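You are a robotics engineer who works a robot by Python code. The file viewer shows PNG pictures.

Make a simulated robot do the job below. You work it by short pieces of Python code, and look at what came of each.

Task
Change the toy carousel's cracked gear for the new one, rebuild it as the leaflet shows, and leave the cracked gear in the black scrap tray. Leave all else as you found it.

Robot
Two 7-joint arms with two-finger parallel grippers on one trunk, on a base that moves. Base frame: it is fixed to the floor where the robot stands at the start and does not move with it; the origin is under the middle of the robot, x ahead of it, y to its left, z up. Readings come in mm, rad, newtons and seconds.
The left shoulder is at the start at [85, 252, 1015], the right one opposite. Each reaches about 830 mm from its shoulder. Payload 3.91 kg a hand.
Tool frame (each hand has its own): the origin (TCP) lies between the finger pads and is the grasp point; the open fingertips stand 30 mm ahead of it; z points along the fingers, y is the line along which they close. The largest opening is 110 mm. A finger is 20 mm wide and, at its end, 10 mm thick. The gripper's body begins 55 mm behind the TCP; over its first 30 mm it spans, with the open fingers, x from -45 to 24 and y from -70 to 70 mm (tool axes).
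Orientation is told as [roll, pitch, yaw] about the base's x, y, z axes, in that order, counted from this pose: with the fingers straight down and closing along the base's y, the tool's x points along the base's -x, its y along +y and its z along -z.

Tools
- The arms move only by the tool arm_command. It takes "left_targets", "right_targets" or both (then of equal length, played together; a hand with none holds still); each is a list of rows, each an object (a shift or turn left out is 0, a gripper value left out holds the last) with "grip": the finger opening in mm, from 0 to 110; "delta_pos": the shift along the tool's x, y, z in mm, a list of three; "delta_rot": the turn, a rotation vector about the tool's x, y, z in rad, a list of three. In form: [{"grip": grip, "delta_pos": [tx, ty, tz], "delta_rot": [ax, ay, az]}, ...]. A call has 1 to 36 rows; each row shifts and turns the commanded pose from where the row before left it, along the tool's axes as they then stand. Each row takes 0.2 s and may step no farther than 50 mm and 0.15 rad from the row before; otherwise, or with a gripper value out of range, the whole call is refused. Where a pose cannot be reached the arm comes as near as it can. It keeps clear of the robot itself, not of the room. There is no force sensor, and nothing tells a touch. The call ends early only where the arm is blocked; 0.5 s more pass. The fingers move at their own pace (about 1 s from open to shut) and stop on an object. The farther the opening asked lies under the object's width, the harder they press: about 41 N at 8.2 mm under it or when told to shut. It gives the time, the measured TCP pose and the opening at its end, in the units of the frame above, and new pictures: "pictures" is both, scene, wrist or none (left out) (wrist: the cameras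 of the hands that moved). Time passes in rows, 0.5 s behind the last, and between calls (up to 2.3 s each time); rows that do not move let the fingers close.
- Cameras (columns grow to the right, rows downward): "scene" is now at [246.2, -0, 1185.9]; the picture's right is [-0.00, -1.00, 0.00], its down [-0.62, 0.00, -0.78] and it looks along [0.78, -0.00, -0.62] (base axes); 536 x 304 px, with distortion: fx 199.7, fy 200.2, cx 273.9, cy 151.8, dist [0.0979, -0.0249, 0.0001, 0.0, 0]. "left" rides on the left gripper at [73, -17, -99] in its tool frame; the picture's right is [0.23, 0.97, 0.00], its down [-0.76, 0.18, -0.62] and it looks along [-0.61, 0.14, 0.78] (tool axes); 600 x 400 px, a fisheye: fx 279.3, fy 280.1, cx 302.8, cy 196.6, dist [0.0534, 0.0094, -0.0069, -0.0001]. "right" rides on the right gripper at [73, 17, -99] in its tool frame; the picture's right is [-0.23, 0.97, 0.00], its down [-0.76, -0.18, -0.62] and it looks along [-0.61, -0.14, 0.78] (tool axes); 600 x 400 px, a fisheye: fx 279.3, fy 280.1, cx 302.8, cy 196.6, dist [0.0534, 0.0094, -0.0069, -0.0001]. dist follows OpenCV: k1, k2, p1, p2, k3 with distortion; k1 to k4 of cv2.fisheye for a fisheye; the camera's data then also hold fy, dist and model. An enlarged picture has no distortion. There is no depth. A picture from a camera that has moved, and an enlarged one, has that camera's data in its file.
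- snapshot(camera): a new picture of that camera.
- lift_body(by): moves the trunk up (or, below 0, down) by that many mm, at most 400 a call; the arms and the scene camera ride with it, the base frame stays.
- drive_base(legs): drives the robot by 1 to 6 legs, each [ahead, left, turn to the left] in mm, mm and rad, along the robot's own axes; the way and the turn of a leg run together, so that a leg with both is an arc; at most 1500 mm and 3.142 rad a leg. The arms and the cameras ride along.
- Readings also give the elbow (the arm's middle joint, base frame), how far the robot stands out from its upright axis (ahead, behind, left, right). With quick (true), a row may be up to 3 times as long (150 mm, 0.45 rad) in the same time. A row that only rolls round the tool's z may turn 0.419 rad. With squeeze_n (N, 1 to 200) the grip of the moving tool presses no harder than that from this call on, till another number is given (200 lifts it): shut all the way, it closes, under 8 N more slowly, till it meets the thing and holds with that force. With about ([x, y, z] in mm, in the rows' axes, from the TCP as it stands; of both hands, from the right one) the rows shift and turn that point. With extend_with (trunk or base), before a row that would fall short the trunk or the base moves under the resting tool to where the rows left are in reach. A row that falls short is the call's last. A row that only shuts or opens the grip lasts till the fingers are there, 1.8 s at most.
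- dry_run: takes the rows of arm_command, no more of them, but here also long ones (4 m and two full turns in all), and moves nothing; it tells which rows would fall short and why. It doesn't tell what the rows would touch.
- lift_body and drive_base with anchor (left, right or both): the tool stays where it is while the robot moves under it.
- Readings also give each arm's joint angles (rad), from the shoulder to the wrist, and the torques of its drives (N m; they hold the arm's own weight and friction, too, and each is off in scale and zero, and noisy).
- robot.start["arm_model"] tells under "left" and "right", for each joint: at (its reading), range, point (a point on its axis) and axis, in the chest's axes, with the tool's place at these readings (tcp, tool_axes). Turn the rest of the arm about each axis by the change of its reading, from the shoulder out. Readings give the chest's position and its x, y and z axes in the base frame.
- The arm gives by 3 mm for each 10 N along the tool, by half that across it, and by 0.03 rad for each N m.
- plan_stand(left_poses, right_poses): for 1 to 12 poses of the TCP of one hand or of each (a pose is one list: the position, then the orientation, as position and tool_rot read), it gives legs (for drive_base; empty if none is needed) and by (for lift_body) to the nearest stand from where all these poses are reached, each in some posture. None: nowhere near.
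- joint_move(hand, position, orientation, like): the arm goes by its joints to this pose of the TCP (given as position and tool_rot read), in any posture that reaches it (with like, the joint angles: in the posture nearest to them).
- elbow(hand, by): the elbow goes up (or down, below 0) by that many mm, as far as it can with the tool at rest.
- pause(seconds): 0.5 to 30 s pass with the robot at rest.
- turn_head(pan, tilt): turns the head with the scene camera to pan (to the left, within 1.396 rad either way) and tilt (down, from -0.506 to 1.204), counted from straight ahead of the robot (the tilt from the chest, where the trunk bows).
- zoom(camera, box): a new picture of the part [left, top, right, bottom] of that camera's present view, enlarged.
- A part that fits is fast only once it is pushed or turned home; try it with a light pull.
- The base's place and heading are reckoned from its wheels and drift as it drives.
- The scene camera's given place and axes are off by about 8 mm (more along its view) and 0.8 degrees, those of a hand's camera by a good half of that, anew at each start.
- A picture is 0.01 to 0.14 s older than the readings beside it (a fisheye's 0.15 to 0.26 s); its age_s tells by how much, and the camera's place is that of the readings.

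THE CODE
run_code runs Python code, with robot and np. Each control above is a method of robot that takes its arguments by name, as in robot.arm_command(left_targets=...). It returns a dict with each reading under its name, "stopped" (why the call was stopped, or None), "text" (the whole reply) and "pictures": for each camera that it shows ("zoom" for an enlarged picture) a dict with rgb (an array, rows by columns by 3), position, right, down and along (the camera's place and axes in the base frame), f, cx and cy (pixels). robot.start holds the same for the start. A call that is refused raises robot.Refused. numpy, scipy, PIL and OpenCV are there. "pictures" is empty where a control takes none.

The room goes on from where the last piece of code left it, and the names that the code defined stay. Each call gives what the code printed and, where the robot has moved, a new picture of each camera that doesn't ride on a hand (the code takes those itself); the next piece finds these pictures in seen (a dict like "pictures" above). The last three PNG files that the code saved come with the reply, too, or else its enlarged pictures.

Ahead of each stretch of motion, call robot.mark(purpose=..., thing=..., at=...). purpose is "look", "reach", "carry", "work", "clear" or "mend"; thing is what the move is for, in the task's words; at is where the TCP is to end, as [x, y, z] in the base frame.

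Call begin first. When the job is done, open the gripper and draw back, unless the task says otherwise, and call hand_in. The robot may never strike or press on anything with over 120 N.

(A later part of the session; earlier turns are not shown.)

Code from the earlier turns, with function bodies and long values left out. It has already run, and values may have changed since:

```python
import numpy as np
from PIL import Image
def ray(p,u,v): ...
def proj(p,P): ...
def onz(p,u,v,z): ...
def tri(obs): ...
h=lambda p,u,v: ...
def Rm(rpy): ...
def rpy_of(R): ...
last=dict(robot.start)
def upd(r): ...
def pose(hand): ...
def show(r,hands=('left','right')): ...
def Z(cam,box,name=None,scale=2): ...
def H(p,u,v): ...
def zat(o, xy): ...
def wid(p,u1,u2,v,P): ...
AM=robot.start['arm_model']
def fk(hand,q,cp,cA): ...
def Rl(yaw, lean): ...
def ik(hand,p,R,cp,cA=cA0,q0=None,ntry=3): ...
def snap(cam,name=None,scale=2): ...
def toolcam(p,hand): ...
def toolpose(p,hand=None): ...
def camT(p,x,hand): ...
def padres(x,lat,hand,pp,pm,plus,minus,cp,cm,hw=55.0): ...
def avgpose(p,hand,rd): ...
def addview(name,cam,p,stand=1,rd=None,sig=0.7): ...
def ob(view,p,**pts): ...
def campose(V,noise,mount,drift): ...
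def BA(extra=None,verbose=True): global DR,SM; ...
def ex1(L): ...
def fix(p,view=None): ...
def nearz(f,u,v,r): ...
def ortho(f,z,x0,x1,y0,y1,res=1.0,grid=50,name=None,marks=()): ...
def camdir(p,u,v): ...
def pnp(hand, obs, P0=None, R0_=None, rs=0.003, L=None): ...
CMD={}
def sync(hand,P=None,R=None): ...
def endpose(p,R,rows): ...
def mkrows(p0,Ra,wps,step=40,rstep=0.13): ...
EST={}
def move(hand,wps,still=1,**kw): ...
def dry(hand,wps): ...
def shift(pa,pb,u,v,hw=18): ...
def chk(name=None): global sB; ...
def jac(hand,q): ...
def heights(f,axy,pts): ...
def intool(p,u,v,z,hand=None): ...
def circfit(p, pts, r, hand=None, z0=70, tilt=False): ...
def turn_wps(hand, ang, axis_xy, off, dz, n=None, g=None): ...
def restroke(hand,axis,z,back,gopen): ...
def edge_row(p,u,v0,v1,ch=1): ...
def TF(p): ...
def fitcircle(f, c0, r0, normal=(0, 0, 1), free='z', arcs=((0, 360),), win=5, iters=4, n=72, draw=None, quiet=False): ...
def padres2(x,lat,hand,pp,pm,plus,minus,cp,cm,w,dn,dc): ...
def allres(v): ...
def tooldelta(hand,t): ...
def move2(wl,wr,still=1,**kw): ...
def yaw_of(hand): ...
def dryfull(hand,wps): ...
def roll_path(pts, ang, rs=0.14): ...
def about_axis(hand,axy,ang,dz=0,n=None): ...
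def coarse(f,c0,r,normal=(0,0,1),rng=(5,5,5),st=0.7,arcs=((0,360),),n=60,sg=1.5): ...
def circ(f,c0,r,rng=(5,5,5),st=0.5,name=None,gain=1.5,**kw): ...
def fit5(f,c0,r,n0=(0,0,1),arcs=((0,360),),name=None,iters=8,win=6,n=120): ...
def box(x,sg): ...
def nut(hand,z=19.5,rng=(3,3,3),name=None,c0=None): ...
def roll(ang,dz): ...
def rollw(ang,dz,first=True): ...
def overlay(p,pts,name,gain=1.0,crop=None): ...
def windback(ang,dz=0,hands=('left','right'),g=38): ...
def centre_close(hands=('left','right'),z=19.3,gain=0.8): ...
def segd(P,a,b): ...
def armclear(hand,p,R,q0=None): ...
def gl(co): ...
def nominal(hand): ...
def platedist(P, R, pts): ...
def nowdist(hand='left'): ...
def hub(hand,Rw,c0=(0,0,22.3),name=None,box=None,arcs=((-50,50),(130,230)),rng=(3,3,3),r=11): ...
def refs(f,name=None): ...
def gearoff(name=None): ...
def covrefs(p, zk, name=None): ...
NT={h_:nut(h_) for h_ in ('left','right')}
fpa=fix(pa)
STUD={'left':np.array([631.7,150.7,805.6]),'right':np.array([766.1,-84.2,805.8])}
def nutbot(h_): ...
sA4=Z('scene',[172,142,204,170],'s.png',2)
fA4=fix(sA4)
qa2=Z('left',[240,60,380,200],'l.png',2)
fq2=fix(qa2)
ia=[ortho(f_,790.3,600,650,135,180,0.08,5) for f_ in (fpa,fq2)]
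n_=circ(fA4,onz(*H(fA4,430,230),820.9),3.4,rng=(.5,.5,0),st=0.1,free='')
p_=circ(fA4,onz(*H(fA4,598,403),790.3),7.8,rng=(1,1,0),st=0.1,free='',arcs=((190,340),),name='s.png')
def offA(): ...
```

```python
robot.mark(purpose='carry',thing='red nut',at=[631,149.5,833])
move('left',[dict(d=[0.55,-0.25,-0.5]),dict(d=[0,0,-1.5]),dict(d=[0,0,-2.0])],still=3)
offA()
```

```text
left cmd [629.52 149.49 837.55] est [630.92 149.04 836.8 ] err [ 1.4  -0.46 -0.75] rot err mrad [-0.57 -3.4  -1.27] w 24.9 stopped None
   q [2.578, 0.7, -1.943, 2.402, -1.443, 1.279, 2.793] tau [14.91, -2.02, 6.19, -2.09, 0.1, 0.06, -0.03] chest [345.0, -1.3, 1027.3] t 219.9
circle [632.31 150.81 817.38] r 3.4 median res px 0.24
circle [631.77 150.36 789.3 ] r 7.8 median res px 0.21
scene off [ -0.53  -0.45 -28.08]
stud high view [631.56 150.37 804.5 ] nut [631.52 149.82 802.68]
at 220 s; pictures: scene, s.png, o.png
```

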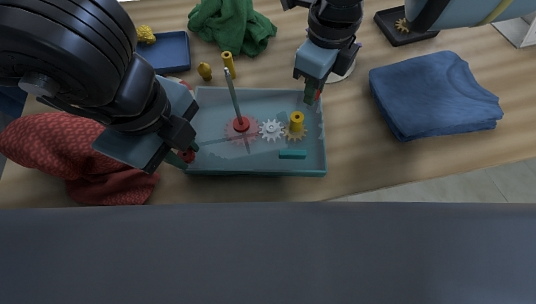

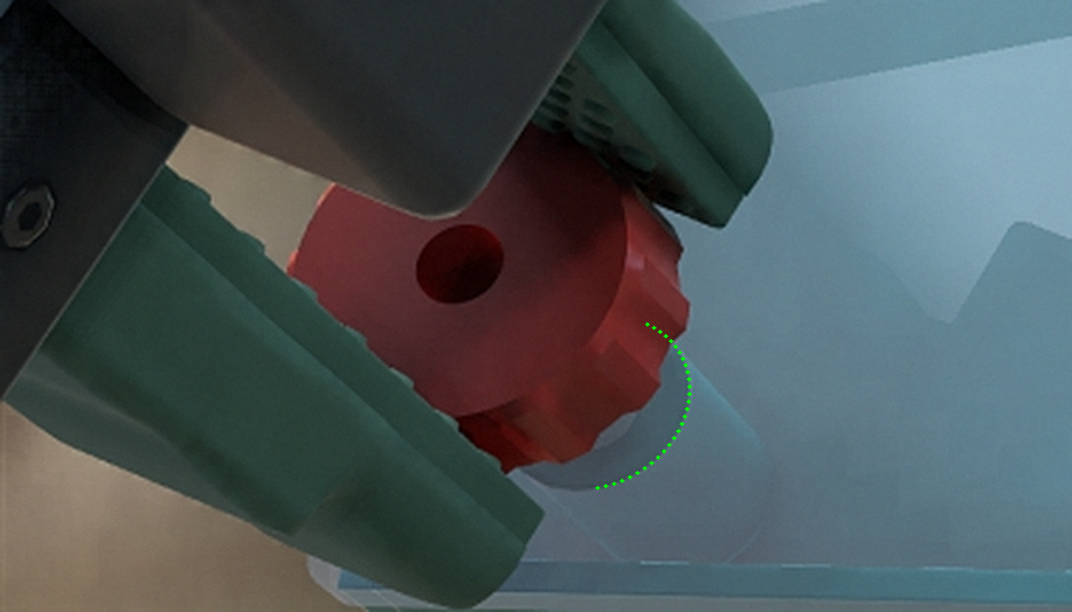

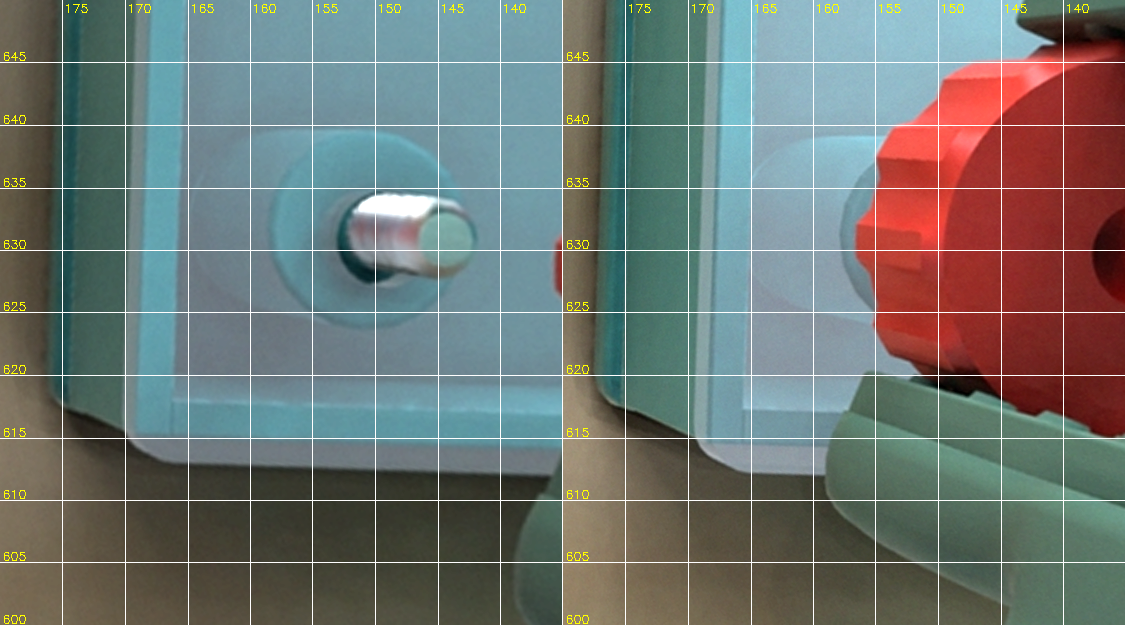

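```python
move2([dict(d=[-0.3,0,-3]),dict(d=[-0.2,0,-3])],[dict(d=[-0.3,0,-1.3]),dict(d=[0,0,-1.3])],still=2)
def nuttop(): 
    for h_ in STUD: print(h_,'nut top',EST[h_][0]+EST[h_][1]@NT[h_],'q7',last[h_+'_joint angles'][6],'tau7',last[h_+'_joint torques'][6])
nuttop()
print(AM['left']['range'][6],AM['right']['range'][6])
```

```text
left cmd [629.02 149.49 831.55] est [629.98 150.33 831.61] err [0.96 0.84 0.06] rot err mrad [ 2.03 -1.22 -0.7 ] w 24.9 stopped None
   q [2.567, 0.698, -1.948, 2.402, -1.456, 1.276, 2.8] tau [13.53, -2.09, 5.43, -1.62, 0.32, -0.11, -0.08] chest [345.0, -1.2, 1027.4] t 220.8
right cmd [765.62 -83.39 830.12] est [766.19 -84.37 830.81] err [ 0.57 -0.98  0.7 ] rot err mrad [-2.14  3.9  -1.25] w 24.8 stopped None
   q [2.265, 0.473, -1.658, 1.827, 1.635, -1.508, -2.749] tau [15.24, -0.11, 7.61, -1.41, 0.07, -0.18, 0.04] chest [345.0, -1.2, 1027.4] t 220.8
left nut top [630.49 151.17 812.2 ] q7 2.8 tau7 -0.08
right nut top [765.81 -84.35 812.13] q7 -2.749 tau7 0.04
[-3.00197, 3.00197] [-3.00197, 3.00197]
at 221 s; pictures: scene
```

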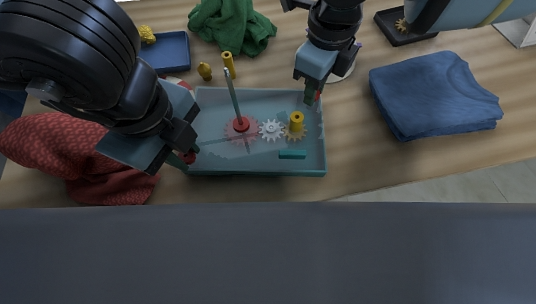

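```python
def stroke(ang,dz,hands=('left','right'),still=1,**kw):
    w={}
    for h_ in hands:
        p,R=CMD[h_];a_xy=(p+R@np.r_[NT[h_][:2],0])[:2]
        w[h_]=turn_wps(h_,ang,a_xy,NT[h_],dz[h_] if isinstance(dz,dict) else dz)
    r=move2(w['left'],w['right'],still=still,**kw) if len(hands)==2 else move(hands[0],w[hands[0]],still=still,**kw)
    for h_ in hands: TURN2[h_]+=ang
    nuttop();print('turns',{k_:round(v_/6.283,2) for k_,v_ in TURN2.items()})
    return r
TURN2={'left':0.,'right':0.}
robot.mark(purpose='work',thing='red nuts',at=[631,150,828])
stroke(-5.5,-1.3,still=2,squeeze_n=20)
for i_,h_ in enumerate(STUD): nut(h_,name='z%d.png'%(i_+1))
```

```text
left cmd [629.73 149.39 830.25] est [630.91 149.17 830.85] err [ 1.19 -0.22  0.6 ] rot err mrad [-0.82 -3.65 -1.69] w 25.0 stopped None
   q [2.424, 0.735, -1.803, 2.4, -1.499, 1.393, -2.693] tau [13.25, -2.4, 5.27, -1.51, -0.26, -0.08, -0.01] chest [344.6, -1.5, 1027.2] t 224.1
right cmd [765.57 -83.16 828.82] est [766.59 -84.05 829.71] err [ 1.02 -0.89  0.89] rot err mrad [-1.96  1.1  -6.3 ] w 25.2 stopped None
   q [2.429, 0.443, -1.861, 1.827, 1.749, -1.346, 2.738] tau [13.07, -1.89, 7.3, -1.36, 0.89, 0.28, -0.02] chest [344.6, -1.5, 1027.2] t 224.1
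left nut top [630.76 150.07 811.43] q7 -2.693 tau7 -0.01
right nut top [766.31 -84.26 811.03] q7 2.738 tau7 -0.02
turns {'left': -0.88, 'right': -0.88}
circle [ 0.71  0.26 19.74] r 13.15 median res px 0.06
circle [-0.11 -0.26 18.63] r 13.15 median res px 0.15
at 224 s; pictures: scene, z1.png, z2.png
```

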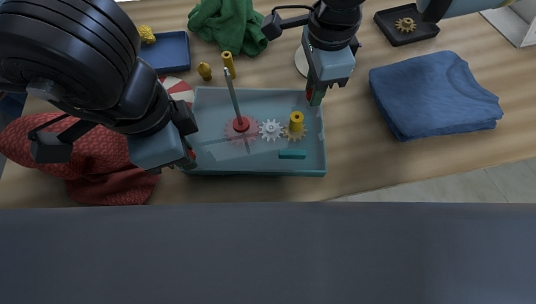

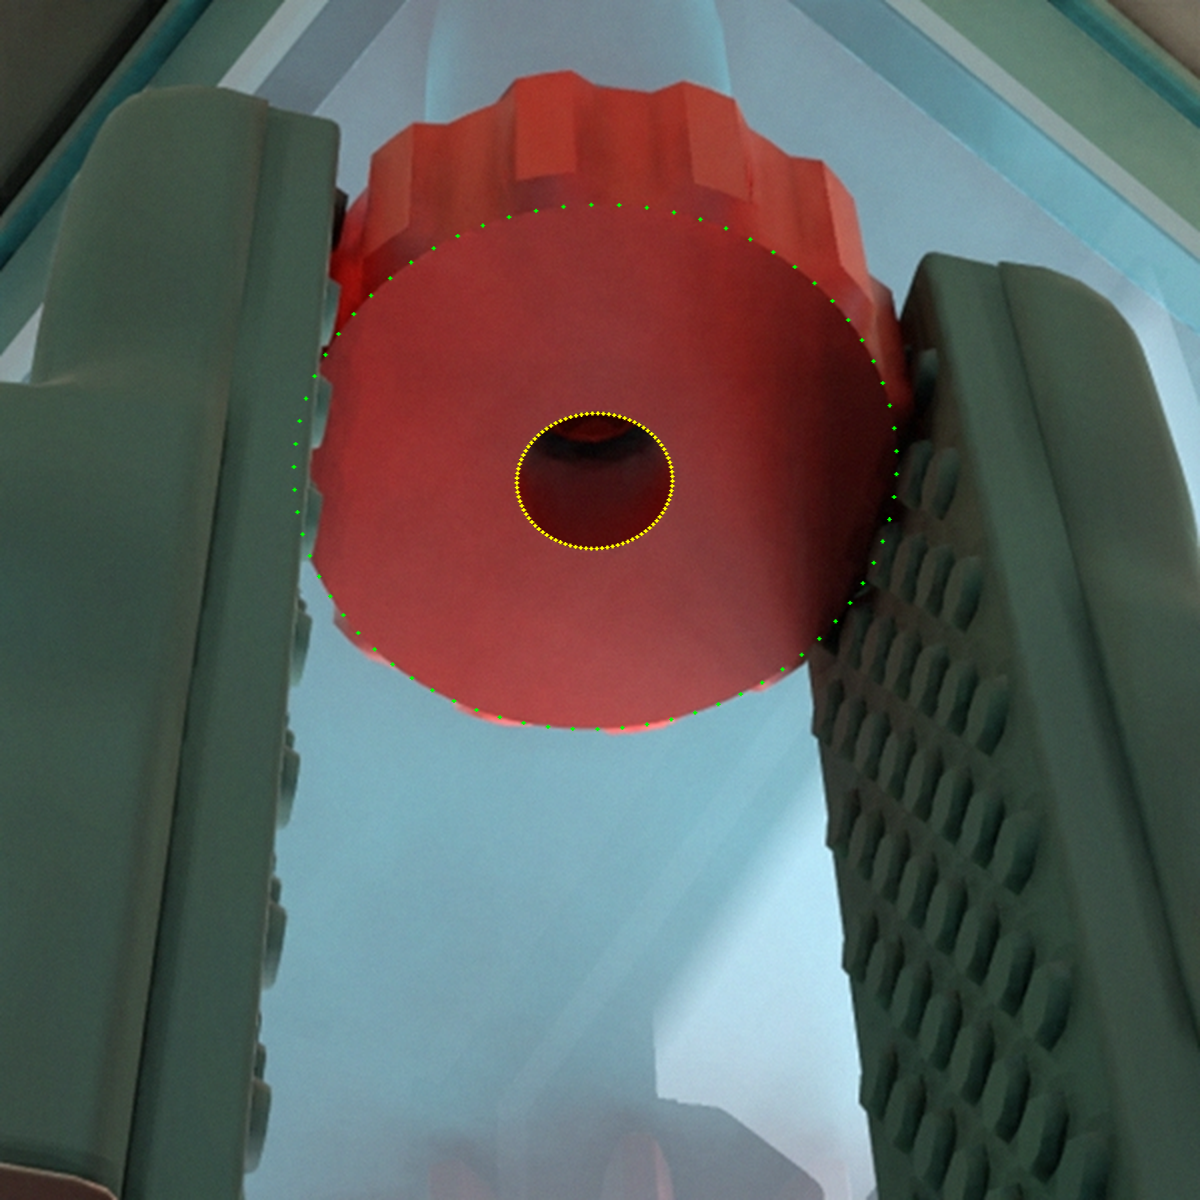

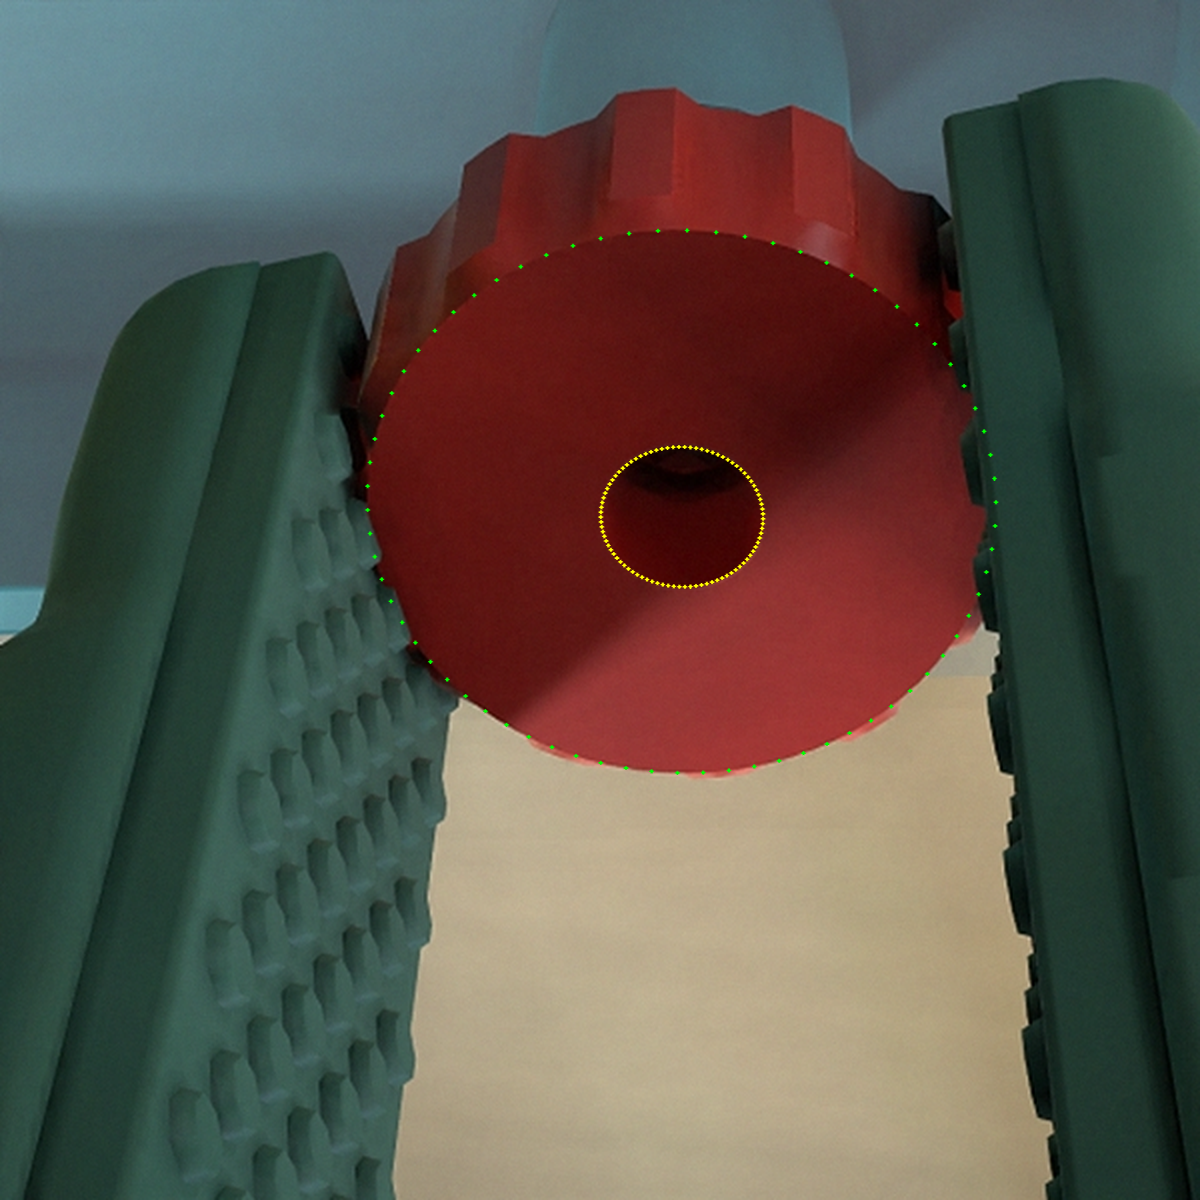

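```python
windback(5.5,0.8)
def cc2(hands=('left','right'),z=19.3,gain=0.85):
    w={}
    for i,h_ in enumerate(hands):
        t=nut(h_,name='z%d.png'%(i+1));e=np.array([t[0],t[1],t[2]-z]);print(h_,'nut top world',EST[h_][0]+EST[h_][1]@t)
        if np.abs(e).max()>2.8: raise RuntimeError('check the fit')
        w[h_]=[dict(d=tooldelta(h_,gain*e)),dict(g=0)]
    return w
wcc=cc2()
```

```text
left cmd [629.73 149.39 831.05] est [631.41 149.31 829.5 ] err [ 1.68 -0.08 -1.54] rot err mrad [-1.69 -5.28 -0.45] w 38.1 stopped None
   q [2.581, 0.695, -1.969, 2.403, -1.463, 1.258, 2.8] tau [14.22, -2.24, 6.21, -2.07, 0.08, 0.06, -0.06] chest [345.1, -1.2, 1026.8] t 228.3
right cmd [765.57 -83.16 829.62] est [766.03 -83.53 828.95] err [ 0.46 -0.37 -0.66] rot err mrad [-2.11  1.39  3.09] w 38.3 stopped None
   q [2.276, 0.471, -1.674, 1.831, 1.639, -1.494, -2.751] tau [15.29, -0.56, 8.47, -1.6, 0.01, 0.01, 0.04] chest [345.1, -1.2, 1026.8] t 228.3
circle [-0.09 -0.67 18.53] r 13.15 median res px 0.23
left nut top world [630.85 149.46 810.97]
circle [-0.41  0.13 17.82] r 13.15 median res px 0.13
right nut top world [765.89 -83.97 811.13]
at 228 s; pictures: scene, z1.png, z2.png
```

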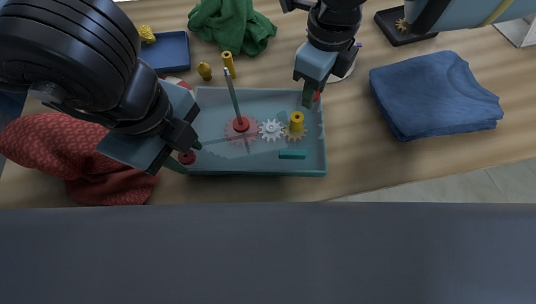

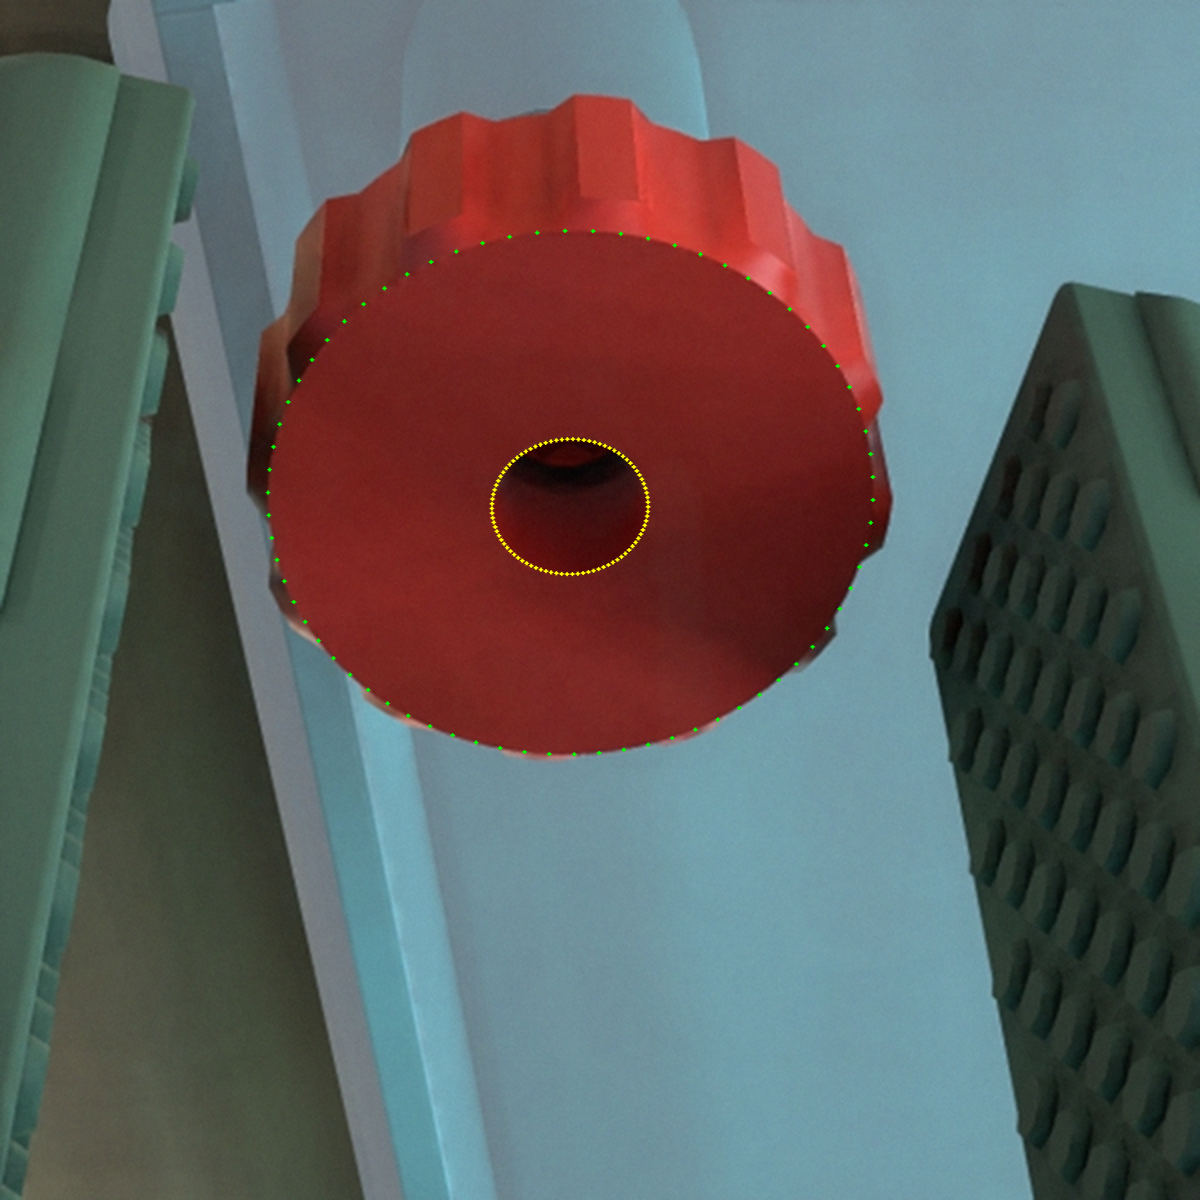

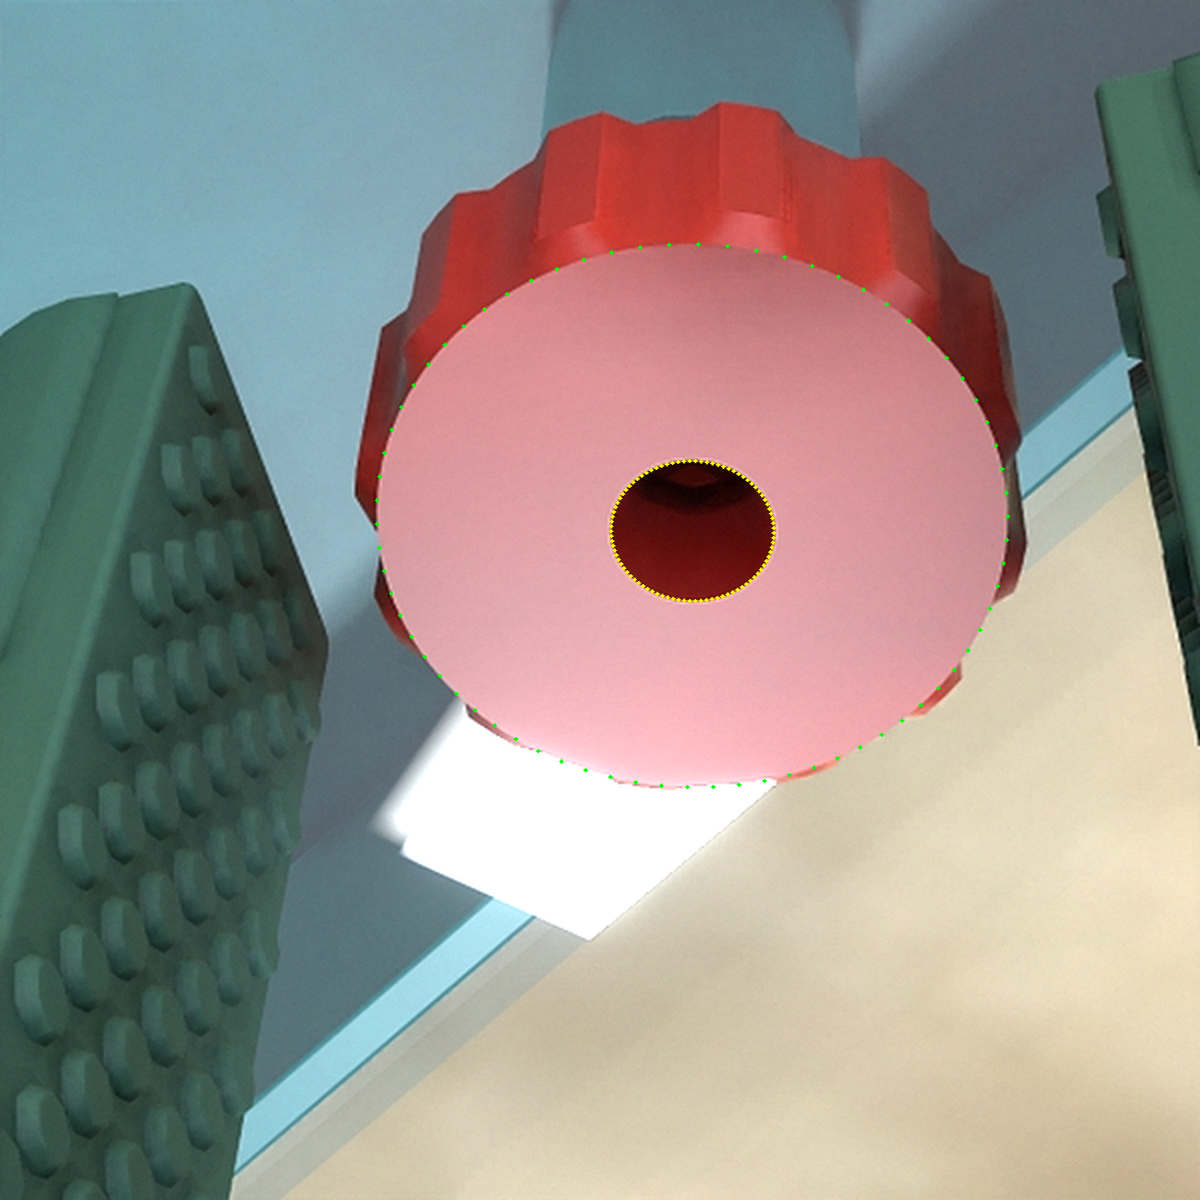

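```python
move2(wcc['left'],wcc['right'],still=2,squeeze_n=20)
NT={h_:nut(h_) for h_ in STUD}
stroke(-5.5,-1.2,still=1)
windback(5.5,0.3)
wcc=cc2()
```

```text
left cmd [629.17 149.54 831.7 ] est [630.31 149.43 829.95] err [ 1.13 -0.11 -1.75] rot err mrad [-0.53 -3.78 -0.32] w 25.2 stopped None
   q [2.581, 0.696, -1.967, 2.405, -1.461, 1.26, 2.8] tau [14.49, -1.76, 6.15, -2.1, 0.0, 0.01, -0.03] chest [345.1, -1.2, 1026.9] t 229.8
right cmd [765.47 -83.51 830.87] est [766.37 -84.19 830.87] err [ 0.9  -0.68 -0.  ] rot err mrad [-2.85  0.74  2.08] w 25.4 stopped None
   q [2.278, 0.471, -1.672, 1.831, 1.639, -1.496, -2.751] tau [15.4, -0.19, 8.35, -1.58, 0.1, -0.05, -0.02] chest [345.1, -1.2, 1026.9] t 229.8
circle [ 0.33  0.25 18.86] r 13.15 median res px 0.04
circle [-0.58 -0.27 18.92] r 13.15 median res px 0.21
left cmd [629.43 149.35 830.5 ] est [630.69 149.63 828.83] err [ 1.26  0.28 -1.67] rot err mrad [-3.15 -3.53  0.09] w 25.2 stopped None
   q [2.433, 0.733, -1.812, 2.403, -1.499, 1.386, -2.691] tau [14.21, -1.52, 6.7, -1.33, -0.03, -0.3, -0.1] chest [344.8, -0.6, 1024.9] t 233.1
right cmd [765.08 -83.21 829.67] est [764.97 -84.79 829.32] err [-0.11 -1.57 -0.35] rot err mrad [-2.89  2.64 -4.15] w 25.4 stopped None
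   q [2.442, 0.445, -1.871, 1.833, 1.756, -1.339, 2.737] tau [14.98, -1.42, 8.3, -2.07, 0.23, 0.4, 0.03] chest [344.8, -0.6, 1024.9] t 233.1
left nut top [630.86 149.97 809.97] q7 -2.691 tau7 -0.1
right nut top [764.76 -85.46 810.4 ] q7 2.737 tau7 0.03
turns {'left': -1.75, 'right': -1.75}
left cmd [629.43 149.35 830.8 ] est [631.33 148.79 829.07] err [ 1.9  -0.55 -1.73] rot err mrad [ 1.49 -1.8   1.62] w 38.1 stopped None
   q [2.569, 0.695, -1.957, 2.4, -1.463, 1.269, 2.801] tau [14.61, -1.58, 5.79, -1.56, -0.02, 0.04, 0.01] chest [344.3, -0.5, 1026.0] t 237.2
right cmd [765.08 -83.21 829.97] est [764.36 -83.73 829.59] err [-0.72 -0.52 -0.38] rot err mrad [1.39 0.73 6.83] w 38.2 stopped None
   q [2.278, 0.476, -1.674, 1.838, 1.639, -1.489, -2.751] tau [15.05, 0.33, 8.47, -1.55, 0.02, 0.02, 0.04] chest [344.3, -0.5, 1026.0] t 237.2
circle [ 0.1  -0.76 19.03] r 13.15 median res px 0.09
left nut top world [630.71 149.21 810.05]
circle [-0.98  1.07 18.94] r 13.15 median res px 0.17
right nut top world [764.67 -85.12 810.65]
at 237 s; pictures: scene, z1.png, z2.png
```

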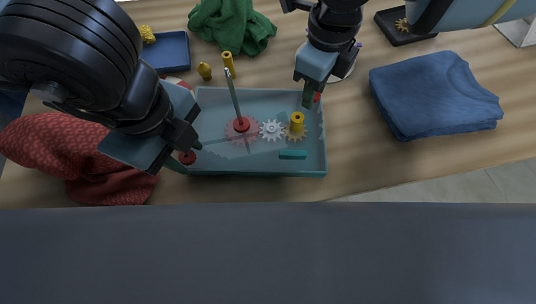

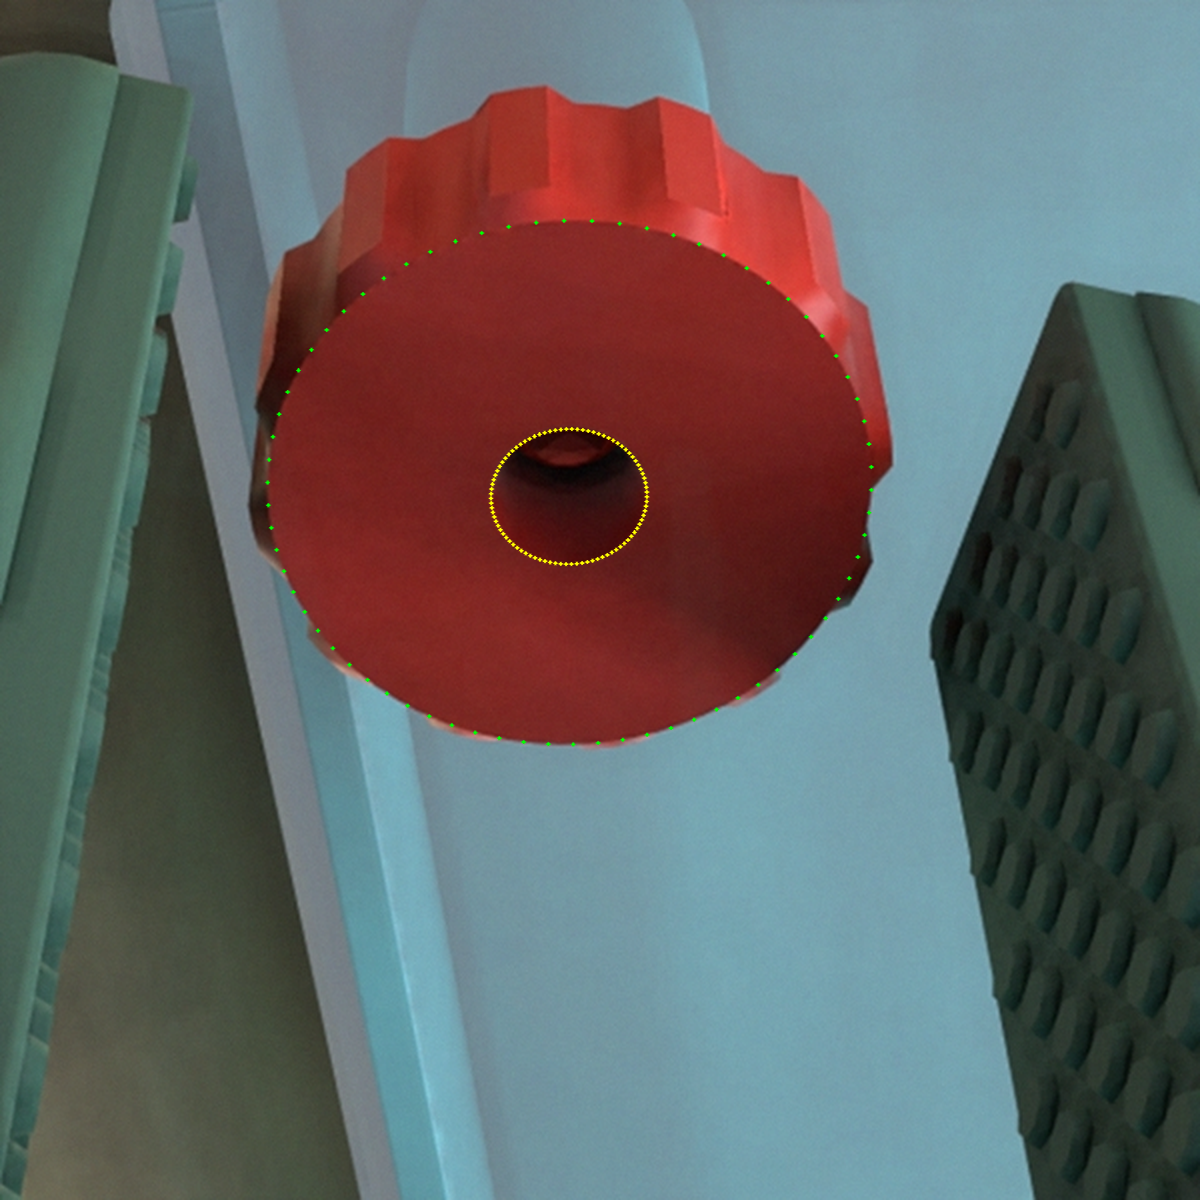

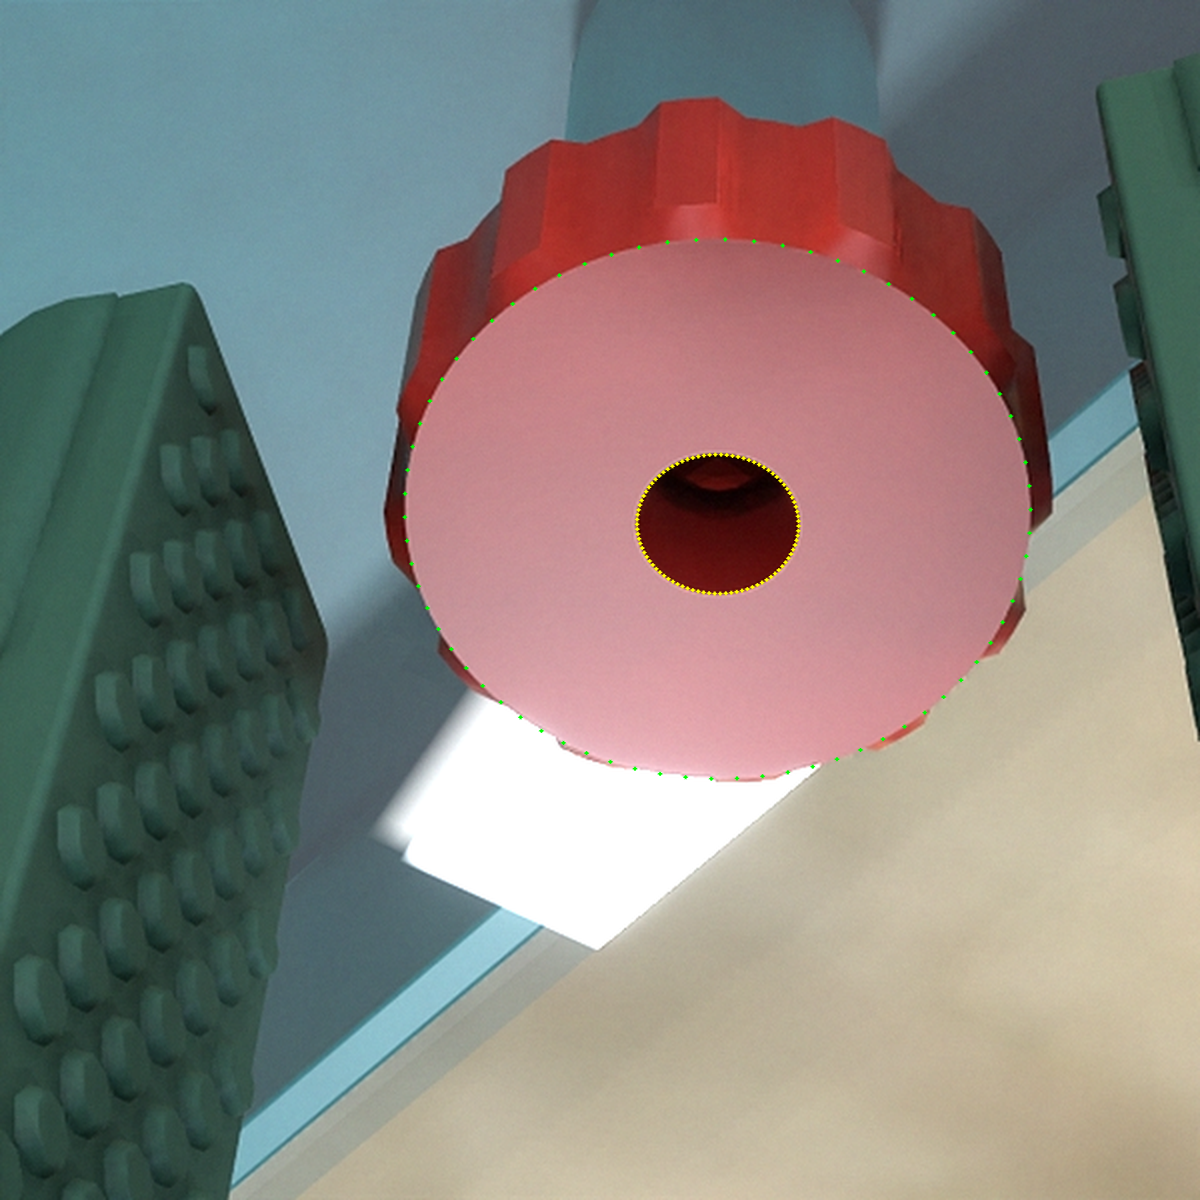

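```python
move2(wcc['left'],wcc['right'],still=2,squeeze_n=20)
NT={h_:nut(h_) for h_ in STUD}
stroke(-5.5,-1.6,still=1)
windback(5.5,0.7)
wcc=cc2()
```

```text
left cmd [628.87 149.68 831.04] est [631.02 149.87 829.85] err [ 2.15  0.2  -1.19] rot err mrad [ 1.64 -1.91  2.4 ] w 25.5 stopped None
   q [2.569, 0.696, -1.957, 2.403, -1.463, 1.271, 2.805] tau [14.59, -2.43, 5.94, -2.03, 0.04, 0.01, -0.03] chest [344.3, -0.4, 1026.0] t 238.9
right cmd [765.34 -84.42 830.28] est [764.79 -84.81 830.15] err [-0.56 -0.4  -0.13] rot err mrad [ 1.09 -0.77 -0.79] w 25.3 stopped None
   q [2.278, 0.48, -1.674, 1.84, 1.639, -1.491, -2.745] tau [15.25, -0.19, 8.64, -1.62, 0.04, 0.0, -0.01] chest [344.3, -0.4, 1026.0] t 238.9
circle [ 0.43  0.23 18.96] r 13.15 median res px 0.1
circle [-0.13 -0.25 18.91] r 13.15 median res px 0.15
left cmd [629.2  149.5  829.44] est [631.28 148.95 828.27] err [ 2.09 -0.55 -1.16] rot err mrad [-1.84 -1.06 -4.49] w 25.5 stopped None
   q [2.423, 0.731, -1.82, 2.4, -1.51, 1.379, -2.695] tau [14.53, -2.67, 6.4, -0.75, 0.56, 0.06, -0.02] chest [344.6, -0.8, 1028.4] t 242.2
right cmd [765.29 -84.21 828.68] est [765.45 -84.97 828.24] err [ 0.16 -0.76 -0.44] rot err mrad [-1.83  2.64 -4.44] w 25.3 stopped None
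   q [2.428, 0.449, -1.869, 1.836, 1.745, -1.337, 2.737] tau [15.2, -0.67, 8.89, -1.92, 0.06, 0.78, 0.07] chest [344.6, -0.8, 1028.4] t 242.2
left nut top [631.36 149.39 809.31] q7 -2.695 tau7 -0.02
right nut top [765.17 -85.17 809.33] q7 2.737 tau7 0.07
turns {'left': -2.63, 'right': -2.63}
left cmd [629.2  149.5  830.14] est [630.1  150.4  828.54] err [ 0.9   0.9  -1.59] rot err mrad [ 3.72 -5.96  2.82] w 38.2 stopped None
   q [2.578, 0.693, -1.969, 2.405, -1.468, 1.262, 2.806] tau [14.51, -1.59, 6.21, -1.75, 0.01, 0.11, -0.07] chest [345.4, 0.7, 1026.7] t 246.3
right cmd [765.29 -84.21 829.38] est [764.03 -84.65 828.92] err [-1.26 -0.44 -0.46] rot err mrad [-3.91  7.99  2.79] w 38.2 stopped None
   q [2.276, 0.475, -1.674, 1.834, 1.642, -1.497, -2.749] tau [15.34, 0.18, 8.05, -1.56, 0.03, -0.03, 0.05] chest [345.4, 0.7, 1026.7] t 246.3
circle [-0.52  0.46 18.87] r 13.15 median res px 0.1
left nut top world [630.44 149.82 809.67]
circle [-1.14  0.52 20.1 ] r 13.15 median res px 0.16
right nut top world [763.65 -85.96 808.83]
at 246 s; pictures: scene, z1.png, z2.png
```

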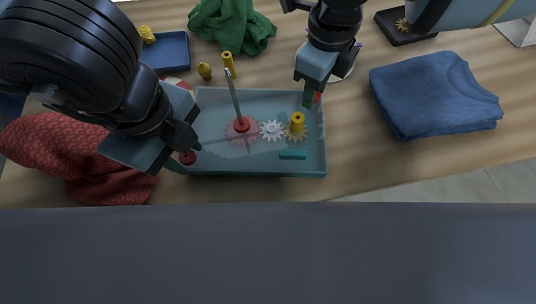

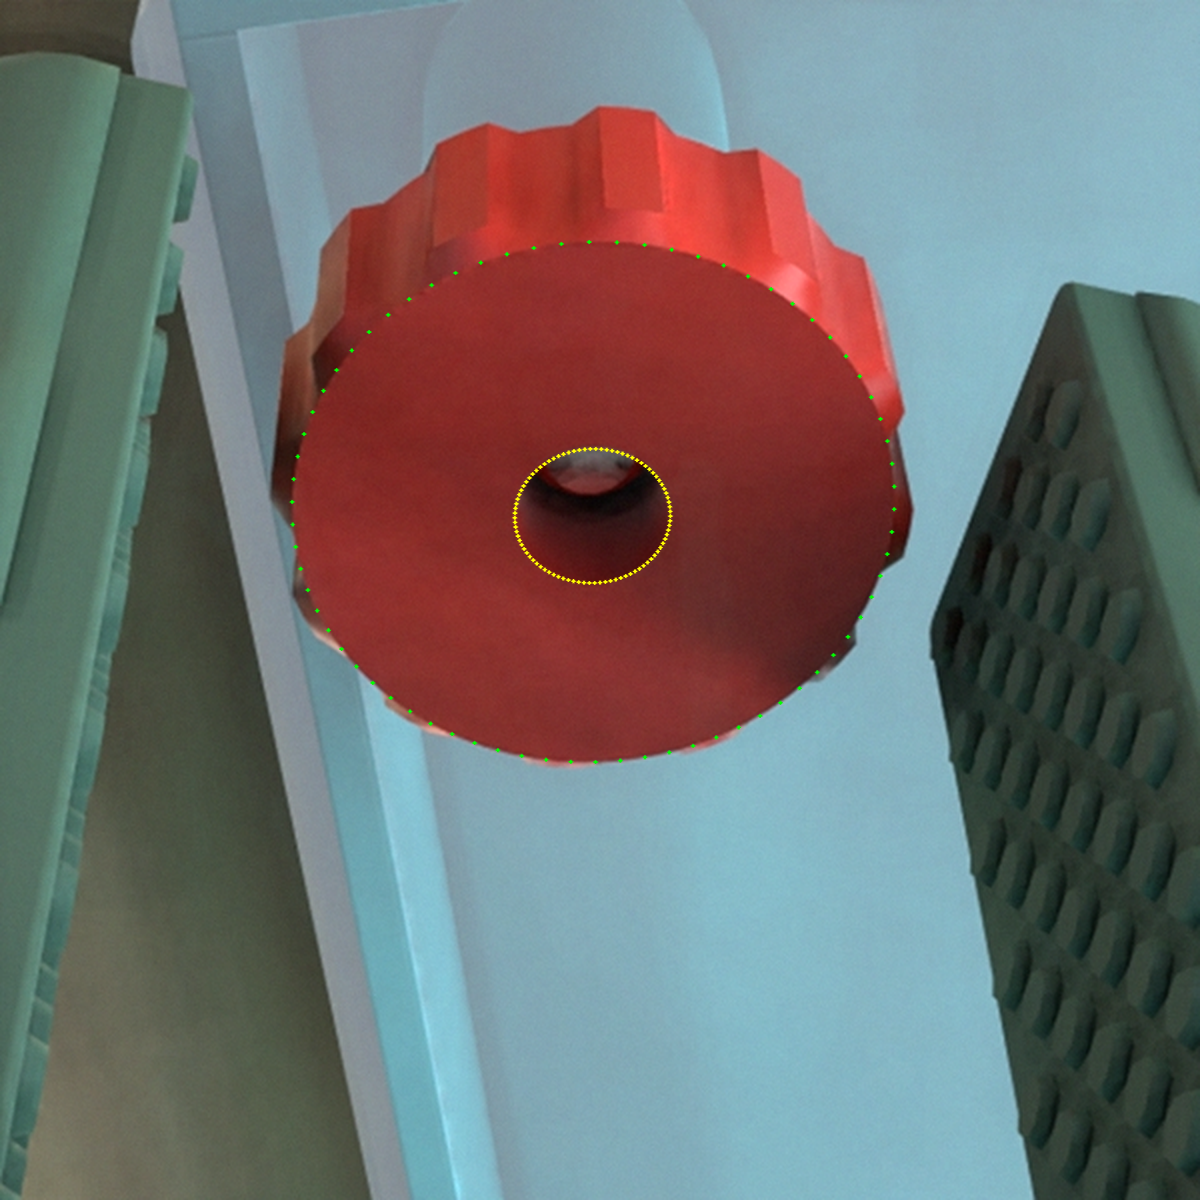

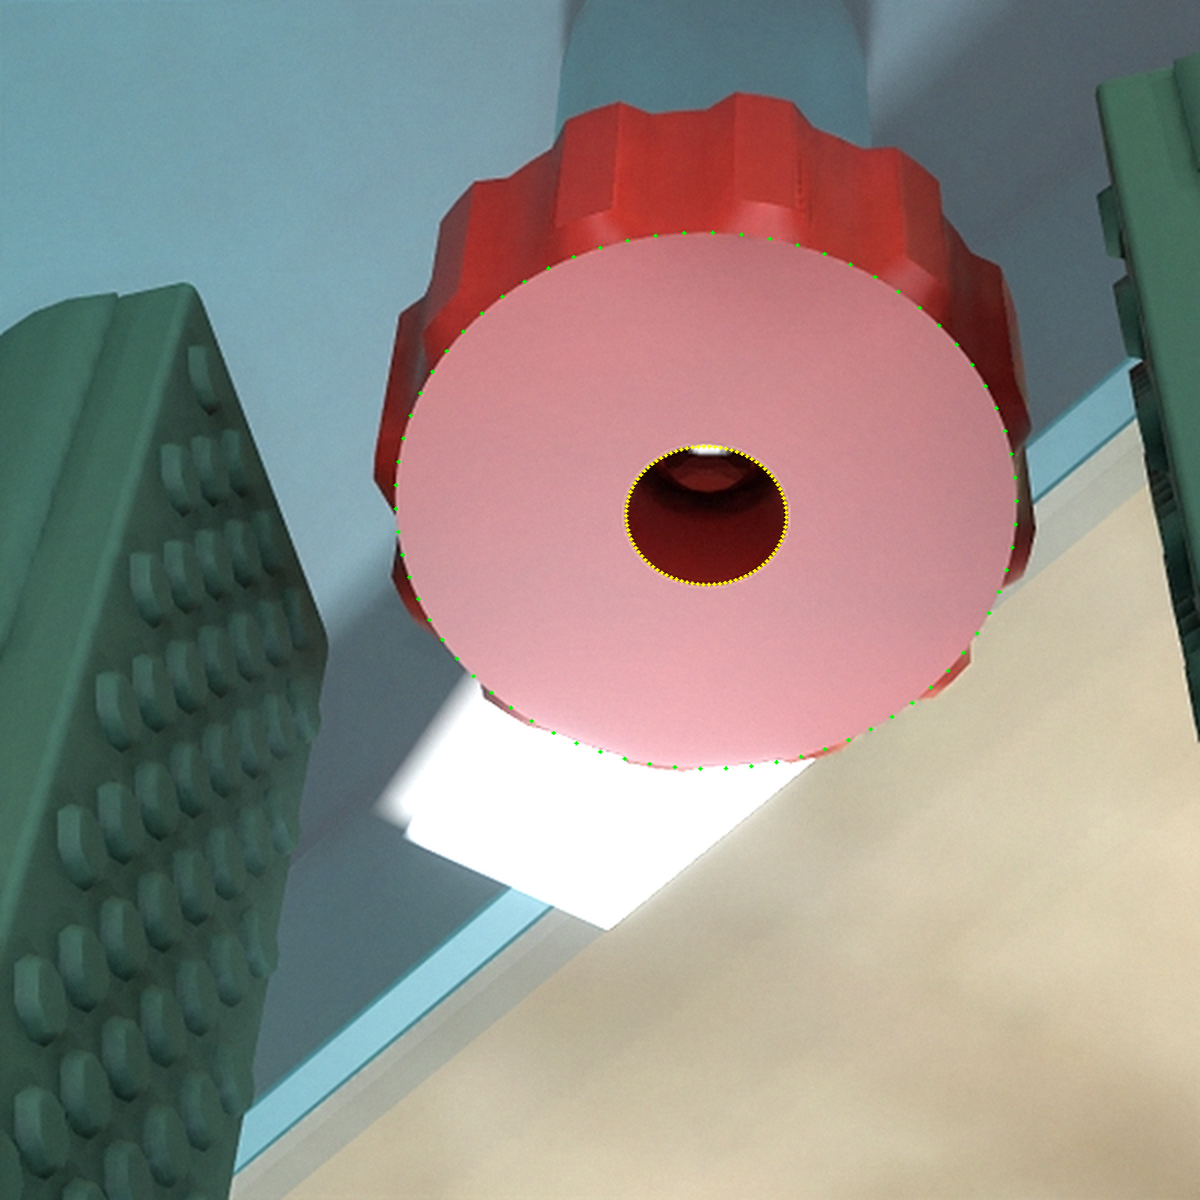

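```python
move2(wcc['left'],wcc['right'],still=2,squeeze_n=20)
NT={h_:nut(h_) for h_ in STUD}
pre={h_:Z(h_,[265,120,365,220] if h_=='left' else [240,120,340,220]) for h_ in STUD}
stroke(-5.5,-1.6,still=2)
post={h_:Z(h_,[265,120,365,220] if h_=='left' else [240,120,340,220]) for h_ in STUD}
def four(pre,post):
    Image.fromarray(np.clip(np.vstack([np.hstack([pre[h_]['rgb'],post[h_]['rgb']]) for h_ in pre])*1.8,0,255).astype(np.uint8)).save('o.png')
four(pre,post)
```

```text
left cmd [629.39 148.94 830.5 ] est [630.44 149.37 829.46] err [ 1.06  0.43 -1.04] rot err mrad [ 4.37 -4.79  1.48] w 25.4 stopped None
   q [2.58, 0.689, -1.965, 2.405, -1.463, 1.264, 2.806] tau [14.69, -2.05, 6.07, -1.93, -0.01, 0.01, -0.02] chest [345.4, 0.8, 1026.7] t 248.0
right cmd [765.1  -85.25 828.7 ] est [764.78 -85.02 828.74] err [-0.31  0.24  0.04] rot err mrad [-4.13  4.75  2.61] w 25.3 stopped None
   q [2.274, 0.476, -1.674, 1.836, 1.641, -1.496, -2.751] tau [15.51, 0.1, 8.22, -1.33, 0.02, 0.03, -0.06] chest [345.4, 0.8, 1026.7] t 248.0
circle [ 0.47  0.22 19.97] r 13.15 median res px 0.03
circle [-0.28 -0.3  19.29] r 13.15 median res px 0.13
left cmd [629.75 148.77 828.9 ] est [631.18 149.54 828.56] err [ 1.43  0.77 -0.34] rot err mrad [-2.33 -3.47 -2.71] w 25.4 stopped None
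   q [2.428, 0.73, -1.82, 2.4, -1.508, 1.379, -2.691] tau [15.07, -1.29, 6.5, -2.11, 0.09, -0.05, -0.08] chest [344.4, 0.1, 1027.9] t 251.3
right cmd [764.94 -84.98 827.1 ] est [764.91 -85.92 827.27] err [-0.03 -0.94  0.17] rot err mrad [-1.49 -1.05 -4.49] w 25.3 stopped None
   q [2.419, 0.452, -1.861, 1.838, 1.737, -1.342, 2.74] tau [15.31, -0.46, 8.29, -1.79, -0.02, -0.02, 0.1] chest [344.4, 0.1, 1027.9] t 251.3
left nut top [631.27 150.01 808.58] q7 -2.691 tau7 -0.08
right nut top [764.68 -86.28 807.97] q7 2.74 tau7 0.1
turns {'left': -3.5, 'right': -3.5}
at 251 s; pictures: scene, o.png
```

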